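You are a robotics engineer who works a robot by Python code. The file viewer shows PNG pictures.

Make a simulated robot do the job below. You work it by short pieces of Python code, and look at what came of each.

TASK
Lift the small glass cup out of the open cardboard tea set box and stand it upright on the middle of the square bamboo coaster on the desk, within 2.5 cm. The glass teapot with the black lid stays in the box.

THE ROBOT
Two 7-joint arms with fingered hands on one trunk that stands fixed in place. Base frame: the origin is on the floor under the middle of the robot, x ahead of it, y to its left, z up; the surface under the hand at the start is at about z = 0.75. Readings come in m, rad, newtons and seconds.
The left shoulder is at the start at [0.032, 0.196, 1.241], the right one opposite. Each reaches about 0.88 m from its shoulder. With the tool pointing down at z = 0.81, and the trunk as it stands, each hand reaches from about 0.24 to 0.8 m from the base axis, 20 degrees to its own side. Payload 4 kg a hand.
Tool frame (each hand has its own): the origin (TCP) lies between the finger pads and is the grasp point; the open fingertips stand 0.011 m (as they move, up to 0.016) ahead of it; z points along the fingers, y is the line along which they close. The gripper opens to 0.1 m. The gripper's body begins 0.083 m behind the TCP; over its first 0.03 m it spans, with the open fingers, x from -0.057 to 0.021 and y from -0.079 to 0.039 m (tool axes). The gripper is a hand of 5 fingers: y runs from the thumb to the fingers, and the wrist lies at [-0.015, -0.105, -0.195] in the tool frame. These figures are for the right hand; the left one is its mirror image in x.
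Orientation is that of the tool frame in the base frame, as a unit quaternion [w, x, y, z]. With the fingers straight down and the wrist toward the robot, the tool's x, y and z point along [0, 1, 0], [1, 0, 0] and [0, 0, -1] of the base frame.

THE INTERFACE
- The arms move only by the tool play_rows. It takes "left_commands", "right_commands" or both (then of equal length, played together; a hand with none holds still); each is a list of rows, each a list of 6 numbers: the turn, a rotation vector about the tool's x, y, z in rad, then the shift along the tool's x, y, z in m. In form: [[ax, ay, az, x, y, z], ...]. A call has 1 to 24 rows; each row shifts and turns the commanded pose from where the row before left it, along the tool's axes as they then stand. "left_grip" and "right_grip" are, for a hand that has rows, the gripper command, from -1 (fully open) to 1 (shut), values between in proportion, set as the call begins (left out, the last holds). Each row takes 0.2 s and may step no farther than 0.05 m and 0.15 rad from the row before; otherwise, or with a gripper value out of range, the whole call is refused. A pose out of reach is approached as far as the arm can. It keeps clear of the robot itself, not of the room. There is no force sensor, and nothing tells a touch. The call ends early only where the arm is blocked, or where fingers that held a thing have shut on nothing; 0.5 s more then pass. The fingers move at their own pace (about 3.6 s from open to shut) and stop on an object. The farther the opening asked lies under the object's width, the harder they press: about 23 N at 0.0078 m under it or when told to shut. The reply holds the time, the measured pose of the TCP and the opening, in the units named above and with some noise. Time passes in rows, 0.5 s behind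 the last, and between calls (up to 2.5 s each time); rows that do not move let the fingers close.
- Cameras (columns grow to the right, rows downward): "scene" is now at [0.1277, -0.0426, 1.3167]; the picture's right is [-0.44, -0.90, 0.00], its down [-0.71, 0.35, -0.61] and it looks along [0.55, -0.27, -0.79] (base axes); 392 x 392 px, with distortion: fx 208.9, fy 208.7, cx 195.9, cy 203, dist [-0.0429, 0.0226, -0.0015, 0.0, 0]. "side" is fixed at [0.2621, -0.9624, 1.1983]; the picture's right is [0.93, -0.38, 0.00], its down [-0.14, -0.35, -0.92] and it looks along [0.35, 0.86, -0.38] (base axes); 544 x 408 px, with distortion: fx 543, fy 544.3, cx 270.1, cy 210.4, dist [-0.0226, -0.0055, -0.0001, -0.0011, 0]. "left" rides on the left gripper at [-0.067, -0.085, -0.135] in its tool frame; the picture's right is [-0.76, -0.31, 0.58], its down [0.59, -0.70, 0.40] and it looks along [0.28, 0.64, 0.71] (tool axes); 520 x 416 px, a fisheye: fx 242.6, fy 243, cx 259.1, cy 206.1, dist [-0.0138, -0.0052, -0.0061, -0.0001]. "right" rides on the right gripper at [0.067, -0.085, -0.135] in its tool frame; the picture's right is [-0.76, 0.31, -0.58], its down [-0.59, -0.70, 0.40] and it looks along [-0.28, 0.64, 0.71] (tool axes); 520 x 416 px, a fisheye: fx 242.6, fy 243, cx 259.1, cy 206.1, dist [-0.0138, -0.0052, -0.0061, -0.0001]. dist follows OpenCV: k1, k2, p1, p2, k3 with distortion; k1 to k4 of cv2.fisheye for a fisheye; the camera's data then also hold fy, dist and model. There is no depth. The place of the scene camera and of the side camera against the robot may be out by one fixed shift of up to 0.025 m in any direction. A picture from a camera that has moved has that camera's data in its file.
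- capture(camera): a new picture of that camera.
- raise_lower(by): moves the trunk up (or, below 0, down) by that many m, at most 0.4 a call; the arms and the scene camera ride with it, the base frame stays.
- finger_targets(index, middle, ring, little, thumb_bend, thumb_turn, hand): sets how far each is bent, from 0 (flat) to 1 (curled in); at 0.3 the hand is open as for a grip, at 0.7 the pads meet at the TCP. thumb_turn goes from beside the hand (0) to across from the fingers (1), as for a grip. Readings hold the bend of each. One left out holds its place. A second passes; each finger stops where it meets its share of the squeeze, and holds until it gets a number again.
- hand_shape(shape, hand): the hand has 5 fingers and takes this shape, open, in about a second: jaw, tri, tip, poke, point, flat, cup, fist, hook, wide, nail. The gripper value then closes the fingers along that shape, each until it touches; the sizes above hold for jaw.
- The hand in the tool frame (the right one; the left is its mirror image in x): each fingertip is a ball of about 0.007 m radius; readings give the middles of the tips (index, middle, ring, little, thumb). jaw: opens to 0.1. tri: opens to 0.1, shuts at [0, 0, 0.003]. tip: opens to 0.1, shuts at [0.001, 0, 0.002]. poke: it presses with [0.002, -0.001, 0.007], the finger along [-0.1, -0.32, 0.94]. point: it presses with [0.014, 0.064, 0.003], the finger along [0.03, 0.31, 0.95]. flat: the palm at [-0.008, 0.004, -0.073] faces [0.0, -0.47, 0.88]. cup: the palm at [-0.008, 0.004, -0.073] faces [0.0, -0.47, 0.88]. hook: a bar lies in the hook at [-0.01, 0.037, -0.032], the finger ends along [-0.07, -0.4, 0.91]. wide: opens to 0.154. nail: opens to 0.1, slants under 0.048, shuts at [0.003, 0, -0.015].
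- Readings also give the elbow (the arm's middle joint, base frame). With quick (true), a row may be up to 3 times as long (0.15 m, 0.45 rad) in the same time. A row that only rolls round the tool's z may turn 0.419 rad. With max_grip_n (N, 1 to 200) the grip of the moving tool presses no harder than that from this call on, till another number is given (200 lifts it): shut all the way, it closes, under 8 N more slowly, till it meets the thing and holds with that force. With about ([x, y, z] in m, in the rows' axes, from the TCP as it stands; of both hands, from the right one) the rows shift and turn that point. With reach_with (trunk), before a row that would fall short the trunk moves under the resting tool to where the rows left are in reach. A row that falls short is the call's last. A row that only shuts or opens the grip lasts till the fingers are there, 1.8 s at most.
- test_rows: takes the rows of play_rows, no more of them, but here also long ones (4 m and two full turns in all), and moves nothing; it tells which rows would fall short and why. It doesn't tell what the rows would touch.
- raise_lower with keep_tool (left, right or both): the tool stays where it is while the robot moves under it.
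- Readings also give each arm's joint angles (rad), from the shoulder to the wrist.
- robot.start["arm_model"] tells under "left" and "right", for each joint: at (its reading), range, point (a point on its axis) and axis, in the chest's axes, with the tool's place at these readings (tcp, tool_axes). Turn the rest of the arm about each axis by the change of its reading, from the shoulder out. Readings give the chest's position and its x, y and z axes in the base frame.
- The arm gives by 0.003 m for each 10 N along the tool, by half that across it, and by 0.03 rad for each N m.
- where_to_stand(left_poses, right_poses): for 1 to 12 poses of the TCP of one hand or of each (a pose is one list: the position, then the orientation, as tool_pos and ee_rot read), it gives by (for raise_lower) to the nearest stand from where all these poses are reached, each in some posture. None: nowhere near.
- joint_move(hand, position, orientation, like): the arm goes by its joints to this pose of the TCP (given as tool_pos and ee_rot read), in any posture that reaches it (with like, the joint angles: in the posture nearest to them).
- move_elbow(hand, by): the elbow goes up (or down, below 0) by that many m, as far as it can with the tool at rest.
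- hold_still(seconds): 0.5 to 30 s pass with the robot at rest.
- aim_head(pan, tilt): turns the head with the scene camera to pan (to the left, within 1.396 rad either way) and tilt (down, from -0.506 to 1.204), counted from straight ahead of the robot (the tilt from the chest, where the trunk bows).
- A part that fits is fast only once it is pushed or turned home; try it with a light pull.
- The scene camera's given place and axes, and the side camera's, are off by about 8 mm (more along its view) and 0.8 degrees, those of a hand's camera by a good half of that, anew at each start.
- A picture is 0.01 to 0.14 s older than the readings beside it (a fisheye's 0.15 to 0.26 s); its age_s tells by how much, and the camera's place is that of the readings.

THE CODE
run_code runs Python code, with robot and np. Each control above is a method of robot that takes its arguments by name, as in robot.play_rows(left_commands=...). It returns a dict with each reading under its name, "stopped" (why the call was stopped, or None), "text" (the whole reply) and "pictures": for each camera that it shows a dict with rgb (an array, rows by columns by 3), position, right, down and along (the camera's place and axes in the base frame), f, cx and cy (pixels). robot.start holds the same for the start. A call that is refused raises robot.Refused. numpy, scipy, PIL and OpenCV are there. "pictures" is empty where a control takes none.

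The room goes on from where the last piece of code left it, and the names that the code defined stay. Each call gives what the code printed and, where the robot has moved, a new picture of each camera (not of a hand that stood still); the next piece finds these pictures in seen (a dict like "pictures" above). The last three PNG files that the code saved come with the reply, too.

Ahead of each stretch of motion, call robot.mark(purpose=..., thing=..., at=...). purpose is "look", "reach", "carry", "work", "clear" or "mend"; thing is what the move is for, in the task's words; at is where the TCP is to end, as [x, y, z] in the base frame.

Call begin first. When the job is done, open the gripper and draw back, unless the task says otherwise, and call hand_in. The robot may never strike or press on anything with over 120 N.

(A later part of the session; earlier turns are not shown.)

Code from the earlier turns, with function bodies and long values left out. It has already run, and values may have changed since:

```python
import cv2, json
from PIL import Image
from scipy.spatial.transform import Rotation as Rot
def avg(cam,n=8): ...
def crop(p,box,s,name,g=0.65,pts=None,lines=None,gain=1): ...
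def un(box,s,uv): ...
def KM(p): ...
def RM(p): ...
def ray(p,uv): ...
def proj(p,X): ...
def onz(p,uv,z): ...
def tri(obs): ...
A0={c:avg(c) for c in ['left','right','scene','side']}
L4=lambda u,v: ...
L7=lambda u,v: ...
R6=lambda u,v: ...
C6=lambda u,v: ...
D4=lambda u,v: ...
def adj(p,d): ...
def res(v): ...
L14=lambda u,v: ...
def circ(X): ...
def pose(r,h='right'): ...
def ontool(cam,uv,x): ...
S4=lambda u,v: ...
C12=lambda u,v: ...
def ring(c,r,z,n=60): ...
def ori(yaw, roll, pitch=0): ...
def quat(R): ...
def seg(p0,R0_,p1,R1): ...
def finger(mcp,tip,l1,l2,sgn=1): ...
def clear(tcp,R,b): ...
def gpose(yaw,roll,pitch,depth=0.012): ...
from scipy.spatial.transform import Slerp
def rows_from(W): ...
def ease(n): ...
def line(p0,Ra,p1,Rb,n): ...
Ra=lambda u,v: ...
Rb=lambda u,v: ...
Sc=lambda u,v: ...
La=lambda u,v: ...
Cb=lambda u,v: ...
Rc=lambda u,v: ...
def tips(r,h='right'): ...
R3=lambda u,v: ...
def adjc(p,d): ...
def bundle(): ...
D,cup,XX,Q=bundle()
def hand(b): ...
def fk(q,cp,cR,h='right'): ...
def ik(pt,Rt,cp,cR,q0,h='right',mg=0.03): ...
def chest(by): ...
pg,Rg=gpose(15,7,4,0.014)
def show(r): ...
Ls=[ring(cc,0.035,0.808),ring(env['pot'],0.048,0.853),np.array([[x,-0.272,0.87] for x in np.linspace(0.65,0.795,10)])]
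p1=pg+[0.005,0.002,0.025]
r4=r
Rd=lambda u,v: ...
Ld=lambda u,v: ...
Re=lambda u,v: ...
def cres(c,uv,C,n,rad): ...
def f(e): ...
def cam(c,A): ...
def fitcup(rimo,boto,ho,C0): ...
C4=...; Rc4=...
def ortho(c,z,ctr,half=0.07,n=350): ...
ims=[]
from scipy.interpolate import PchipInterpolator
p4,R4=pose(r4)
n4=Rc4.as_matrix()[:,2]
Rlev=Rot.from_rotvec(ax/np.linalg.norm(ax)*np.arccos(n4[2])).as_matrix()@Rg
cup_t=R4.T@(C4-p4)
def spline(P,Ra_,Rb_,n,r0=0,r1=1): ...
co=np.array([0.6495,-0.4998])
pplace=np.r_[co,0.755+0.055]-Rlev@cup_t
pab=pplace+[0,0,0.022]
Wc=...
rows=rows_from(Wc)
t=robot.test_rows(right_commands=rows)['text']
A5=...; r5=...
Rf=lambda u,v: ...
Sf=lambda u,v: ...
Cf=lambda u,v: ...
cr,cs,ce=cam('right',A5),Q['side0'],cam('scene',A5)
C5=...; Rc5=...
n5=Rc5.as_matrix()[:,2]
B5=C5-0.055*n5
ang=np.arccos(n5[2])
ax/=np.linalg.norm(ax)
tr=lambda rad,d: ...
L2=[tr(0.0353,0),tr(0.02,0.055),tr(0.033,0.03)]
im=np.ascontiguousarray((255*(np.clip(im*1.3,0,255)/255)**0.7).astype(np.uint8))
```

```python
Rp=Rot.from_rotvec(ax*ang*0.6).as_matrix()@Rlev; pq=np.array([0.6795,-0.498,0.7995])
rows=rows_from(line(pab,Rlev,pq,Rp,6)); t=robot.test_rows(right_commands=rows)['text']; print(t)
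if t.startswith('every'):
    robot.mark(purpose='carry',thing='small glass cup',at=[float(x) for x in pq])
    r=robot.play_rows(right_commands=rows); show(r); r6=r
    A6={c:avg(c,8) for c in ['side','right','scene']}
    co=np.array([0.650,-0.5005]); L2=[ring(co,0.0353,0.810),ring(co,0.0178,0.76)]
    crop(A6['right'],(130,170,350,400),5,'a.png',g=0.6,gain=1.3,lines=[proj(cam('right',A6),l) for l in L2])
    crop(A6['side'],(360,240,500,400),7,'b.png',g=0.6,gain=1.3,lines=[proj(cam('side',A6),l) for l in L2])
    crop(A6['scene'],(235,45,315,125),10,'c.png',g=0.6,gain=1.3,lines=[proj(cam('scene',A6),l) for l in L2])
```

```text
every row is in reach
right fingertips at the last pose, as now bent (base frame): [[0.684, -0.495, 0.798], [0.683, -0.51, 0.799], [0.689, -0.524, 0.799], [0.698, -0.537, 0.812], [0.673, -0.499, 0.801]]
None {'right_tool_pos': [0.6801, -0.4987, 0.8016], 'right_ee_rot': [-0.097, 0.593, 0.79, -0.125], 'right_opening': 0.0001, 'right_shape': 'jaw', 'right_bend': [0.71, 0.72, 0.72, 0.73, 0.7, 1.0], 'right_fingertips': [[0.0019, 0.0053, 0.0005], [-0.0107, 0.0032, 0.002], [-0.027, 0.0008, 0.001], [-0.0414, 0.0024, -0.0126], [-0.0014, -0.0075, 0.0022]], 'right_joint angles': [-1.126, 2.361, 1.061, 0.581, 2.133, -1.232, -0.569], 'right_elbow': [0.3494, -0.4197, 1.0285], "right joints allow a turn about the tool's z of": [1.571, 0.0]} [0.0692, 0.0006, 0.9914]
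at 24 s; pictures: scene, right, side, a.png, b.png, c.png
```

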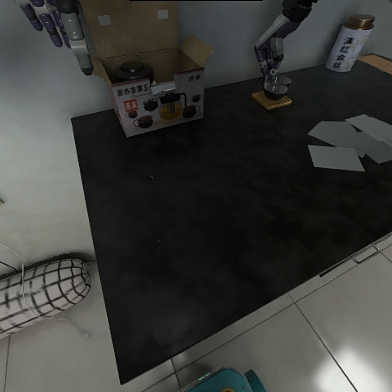

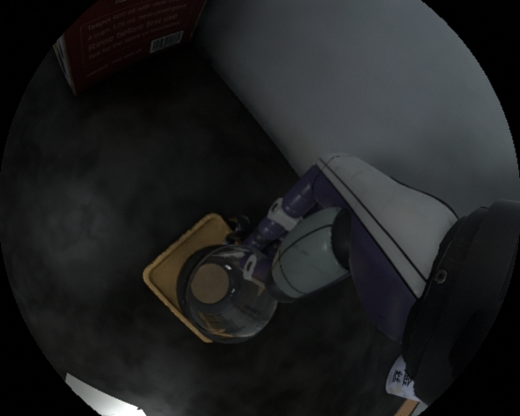

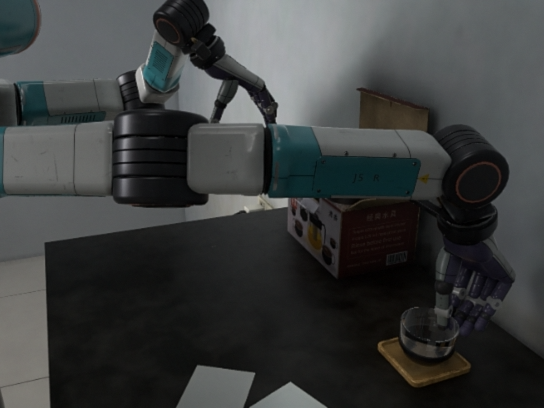

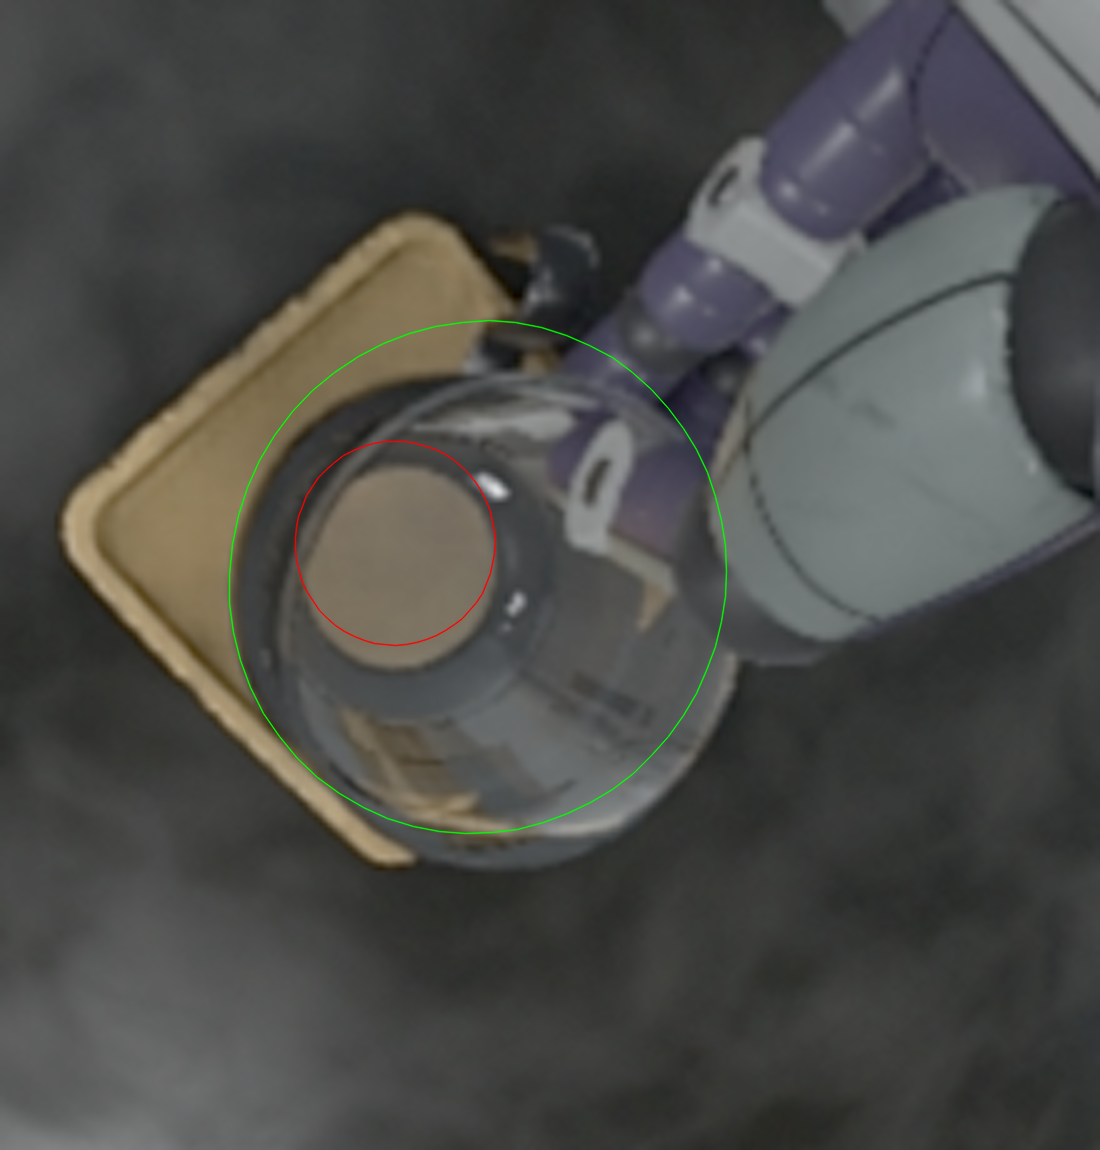

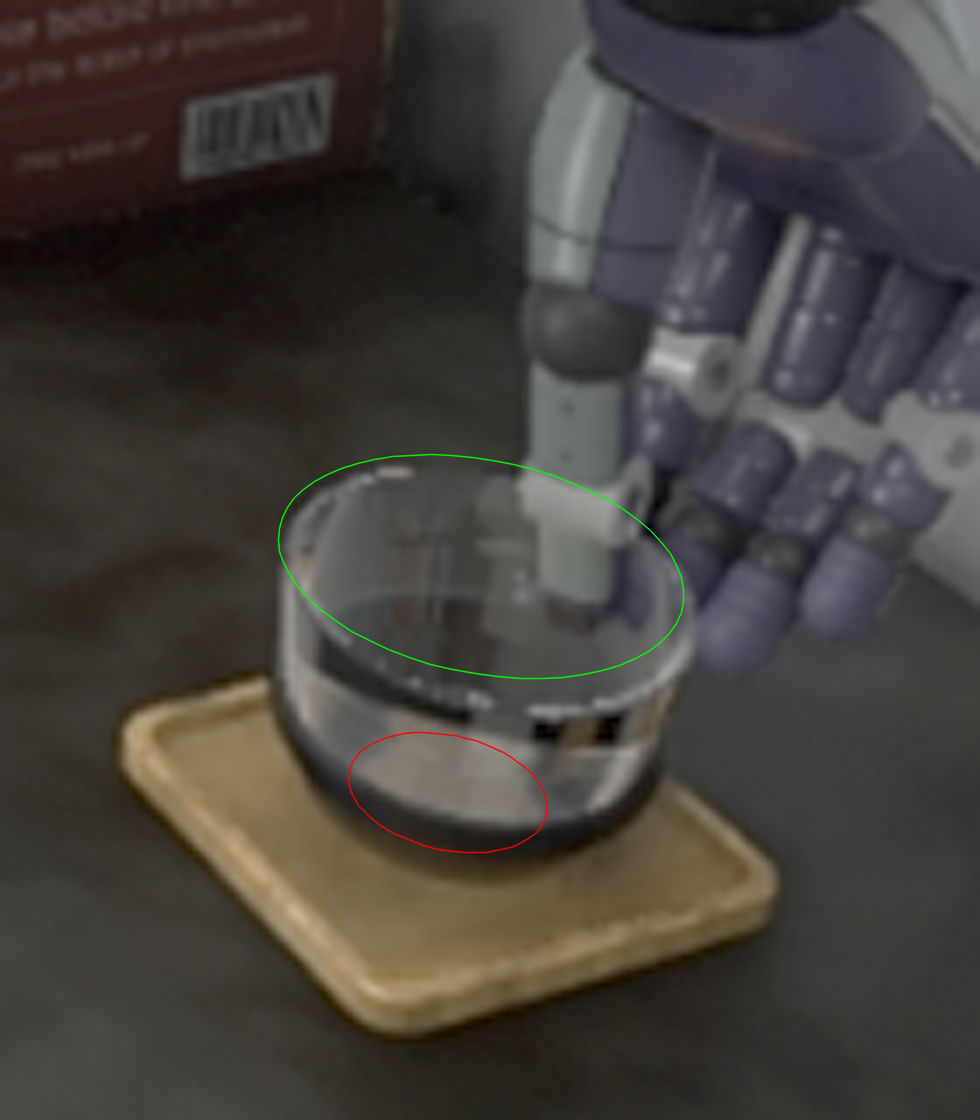

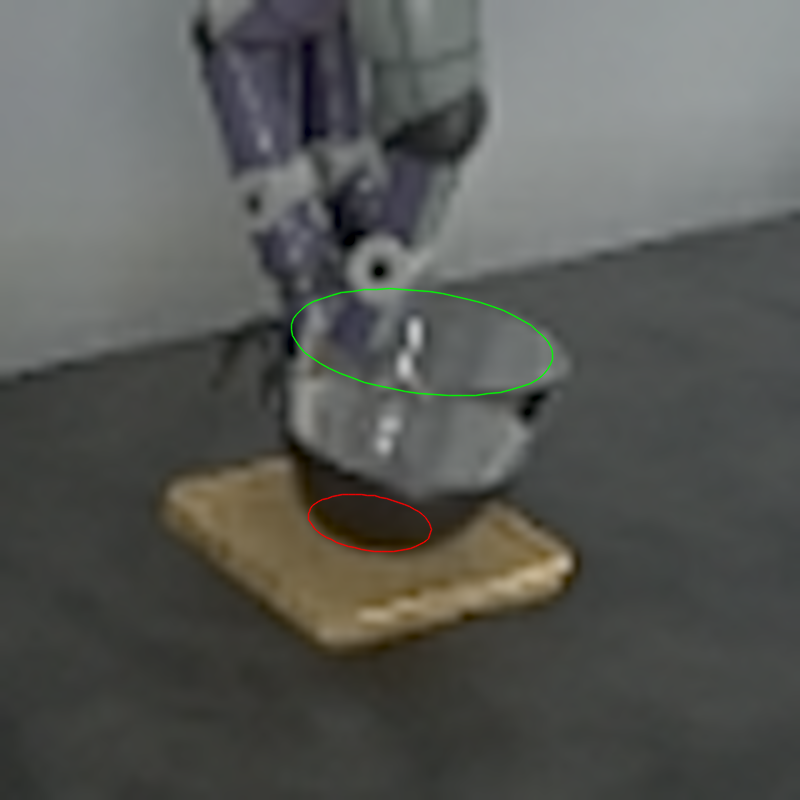

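```python
pe=np.array([0.60,-0.49,0.93])
We=spline([pq,pq+[0,0,0.025],pq+[-0.004,0,0.05],pq+[-0.03,0.003,0.095],pe],Rp,ori(8,4,4),12,0.15,1.0)
rows=rows_from(We); t=robot.test_rows(right_commands=rows)['text']; print(t)
if t.startswith('every'):
    robot.mark(purpose='clear',thing='small glass cup',at=[float(x) for x in pe])
    r=robot.play_rows(right_commands=[[0]*6],right_grip=0.55); show(r)
    if r['right_opening']>0.015:
        r=robot.play_rows(right_commands=rows,right_grip=-1); show(r)
    A7={c:avg(c,8) for c in ['side','right','scene','left']}
    u=proj(cam('right',A7),np.r_[co,0.78])[0].astype(int)
    crop(A7['right'],(u[0]-70,u[1]-70,u[0]+70,min(416,u[1]+70)),7,'a.png',g=0.6,gain=1.3,lines=[proj(cam('right',A7),l) for l in L2])
    crop(A7['side'],(360,270,500,400),7,'b.png',g=0.6,gain=1.3,lines=[proj(cam('side',A7),l) for l in L2])
    crop(A7['left'],(230,20,520,240),4,'c.png',g=0.55,gain=1.3,lines=[proj(cam('left',A7),l) for l in Ls[1:]])
```

```text
every row is in reach
right fingertips at the last pose, as now bent (base frame): [[0.606, -0.488, 0.93], [0.606, -0.501, 0.929], [0.606, -0.517, 0.932], [0.61, -0.531, 0.947], [0.594, -0.493, 0.93]]
None {'right_tool_pos': [0.6801, -0.4987, 0.8019], 'right_ee_rot': [-0.097, 0.593, 0.79, -0.125], 'right_opening': 0.0241, 'right_shape': 'jaw', 'right_bend': [0.61, 0.61, 0.61, 0.61, 0.6, 1.0], 'right_fingertips': [[0.0063, 0.019, 0.0042], [-0.0106, 0.0168, 0.0025], [-0.0279, 0.0184, 0.0008], [-0.0427, 0.0216, -0.011], [0.0003, -0.0189, 0.0022]], 'right_joint angles': [-1.124, 2.361, 1.061, 0.581, 2.133, -1.232, -0.567], 'right_elbow': [0.3474, -0.4193, 1.0314], "right joints allow a turn about the tool's z of": [1.571, 0.0]} [0.0692, 0.0008, 0.9914]
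None {'right_tool_pos': [0.6008, -0.4906, 0.9319], 'right_ee_rot': [0.003, 0.653, 0.755, -0.052], 'right_opening': 0.0986, 'right_shape': 'jaw', 'right_bend': [0.3, 0.3, 0.3, 0.31, 0.31, 0.98], 'right_fingertips': [[0.0055, 0.0561, -0.0001], [-0.0112, 0.057, 0.0041], [-0.028, 0.0567, -0.0006], [-0.0431, 0.0534, -0.0202], [-0.0002, -0.0577, 0.0027]], 'right_joint angles': [-0.543, 1.918, 0.942, 1.403, 1.745, -1.169, -0.047], 'right_elbow': [0.1978, -0.5087, 1.0752], "right joints allow a turn about the tool's z of": [2.443, -1.222]} [0.0692, 0.0008, 0.9914]
at 28 s; pictures: scene, right, side, a.png, b.png, c.png
```

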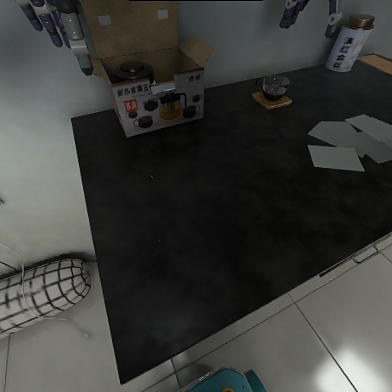

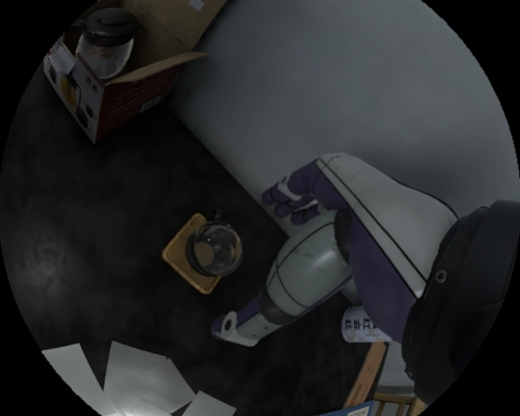

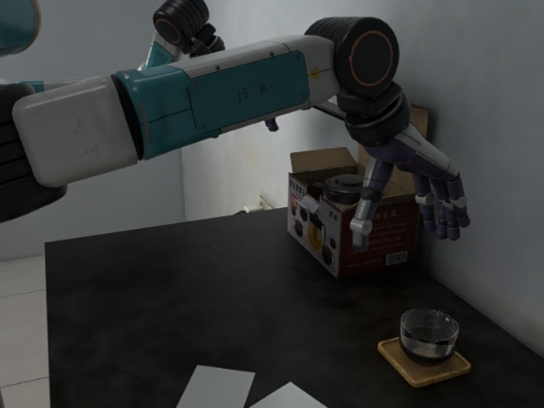

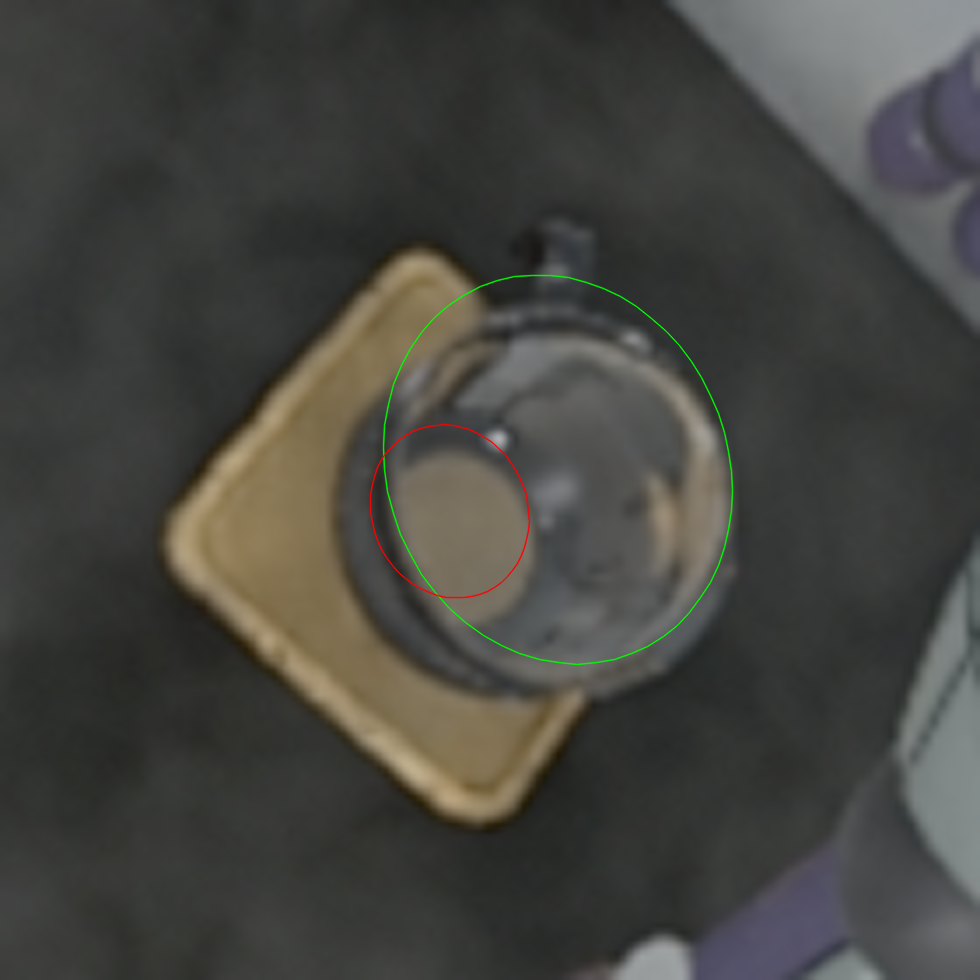

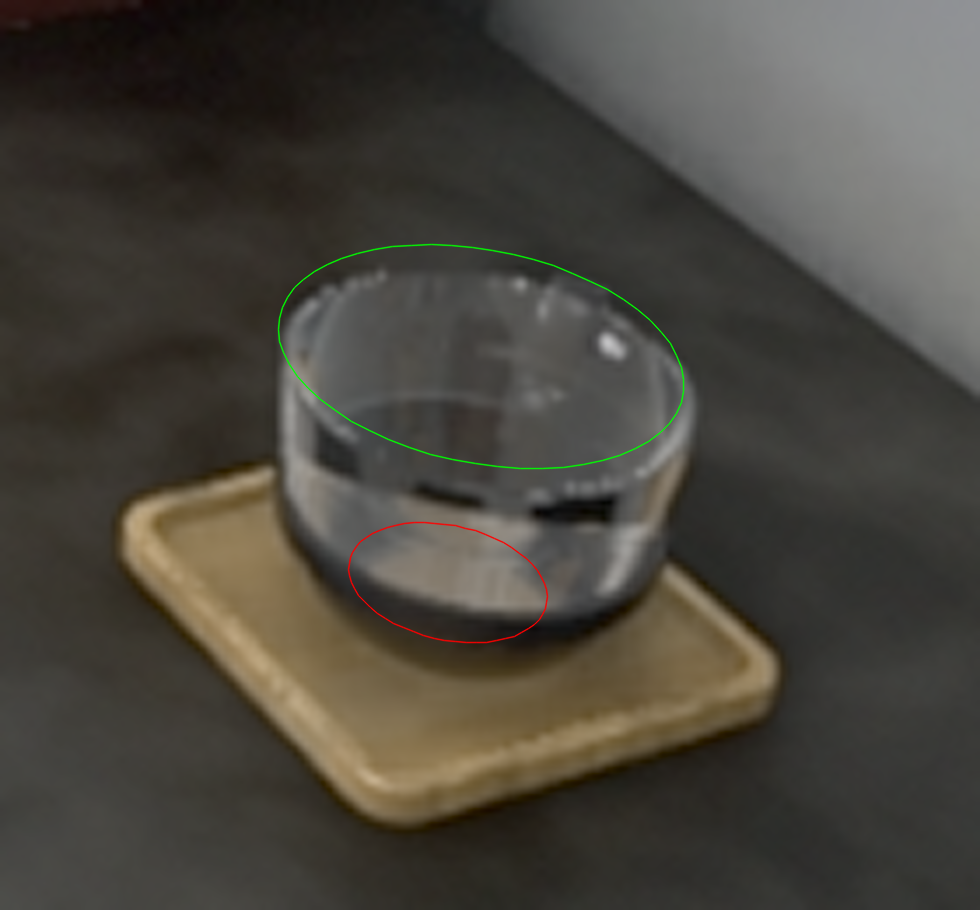

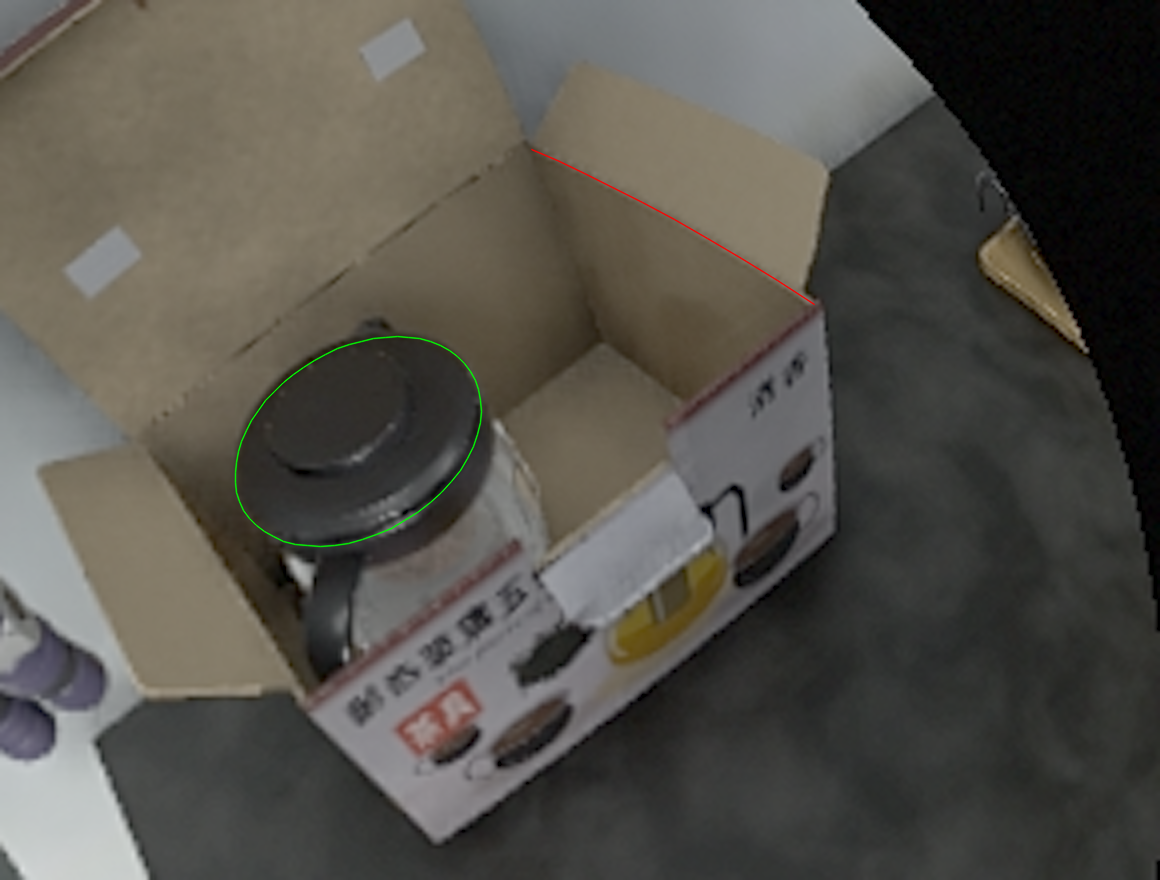

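```python
Rh=lambda a,b:un((u[0]-70,u[1]-70),7,(a,b)); Sh=lambda a,b:un((360,270),7,(a,b))
cr=cam('right',A7)
C7,Rc7=fitcup([(cr,Rh(*q)) for q in [(388,470),(420,365),(490,315),(550,305),(635,333),(710,425),(736,560),(680,665),(590,700),(470,650)]]+[(cs,Sh(*q)) for q in [(280,350),(330,288),(440,268),(580,295),(694,410),(640,478),(520,495),(350,440)]],
 [(cr,Rh(*q)) for q in [(450,450),(505,480),(535,545),(515,610)]],[(cr,Rh(565,255))],np.r_[co,0.81])
print(C7,'offset',np.linalg.norm(C7[:2]-co),'tilt',np.degrees(np.arccos(Rc7.as_matrix()[2,2])))
```

```text
rms 0.9406250050695331
[ 0.6471 -0.5055  0.8087] offset 0.005797517931087778 tilt 0.33483515046952833
at 28 s; pictures: none, as the robot has not moved
```

Request:
hand_in()

```text
Handed in.
```

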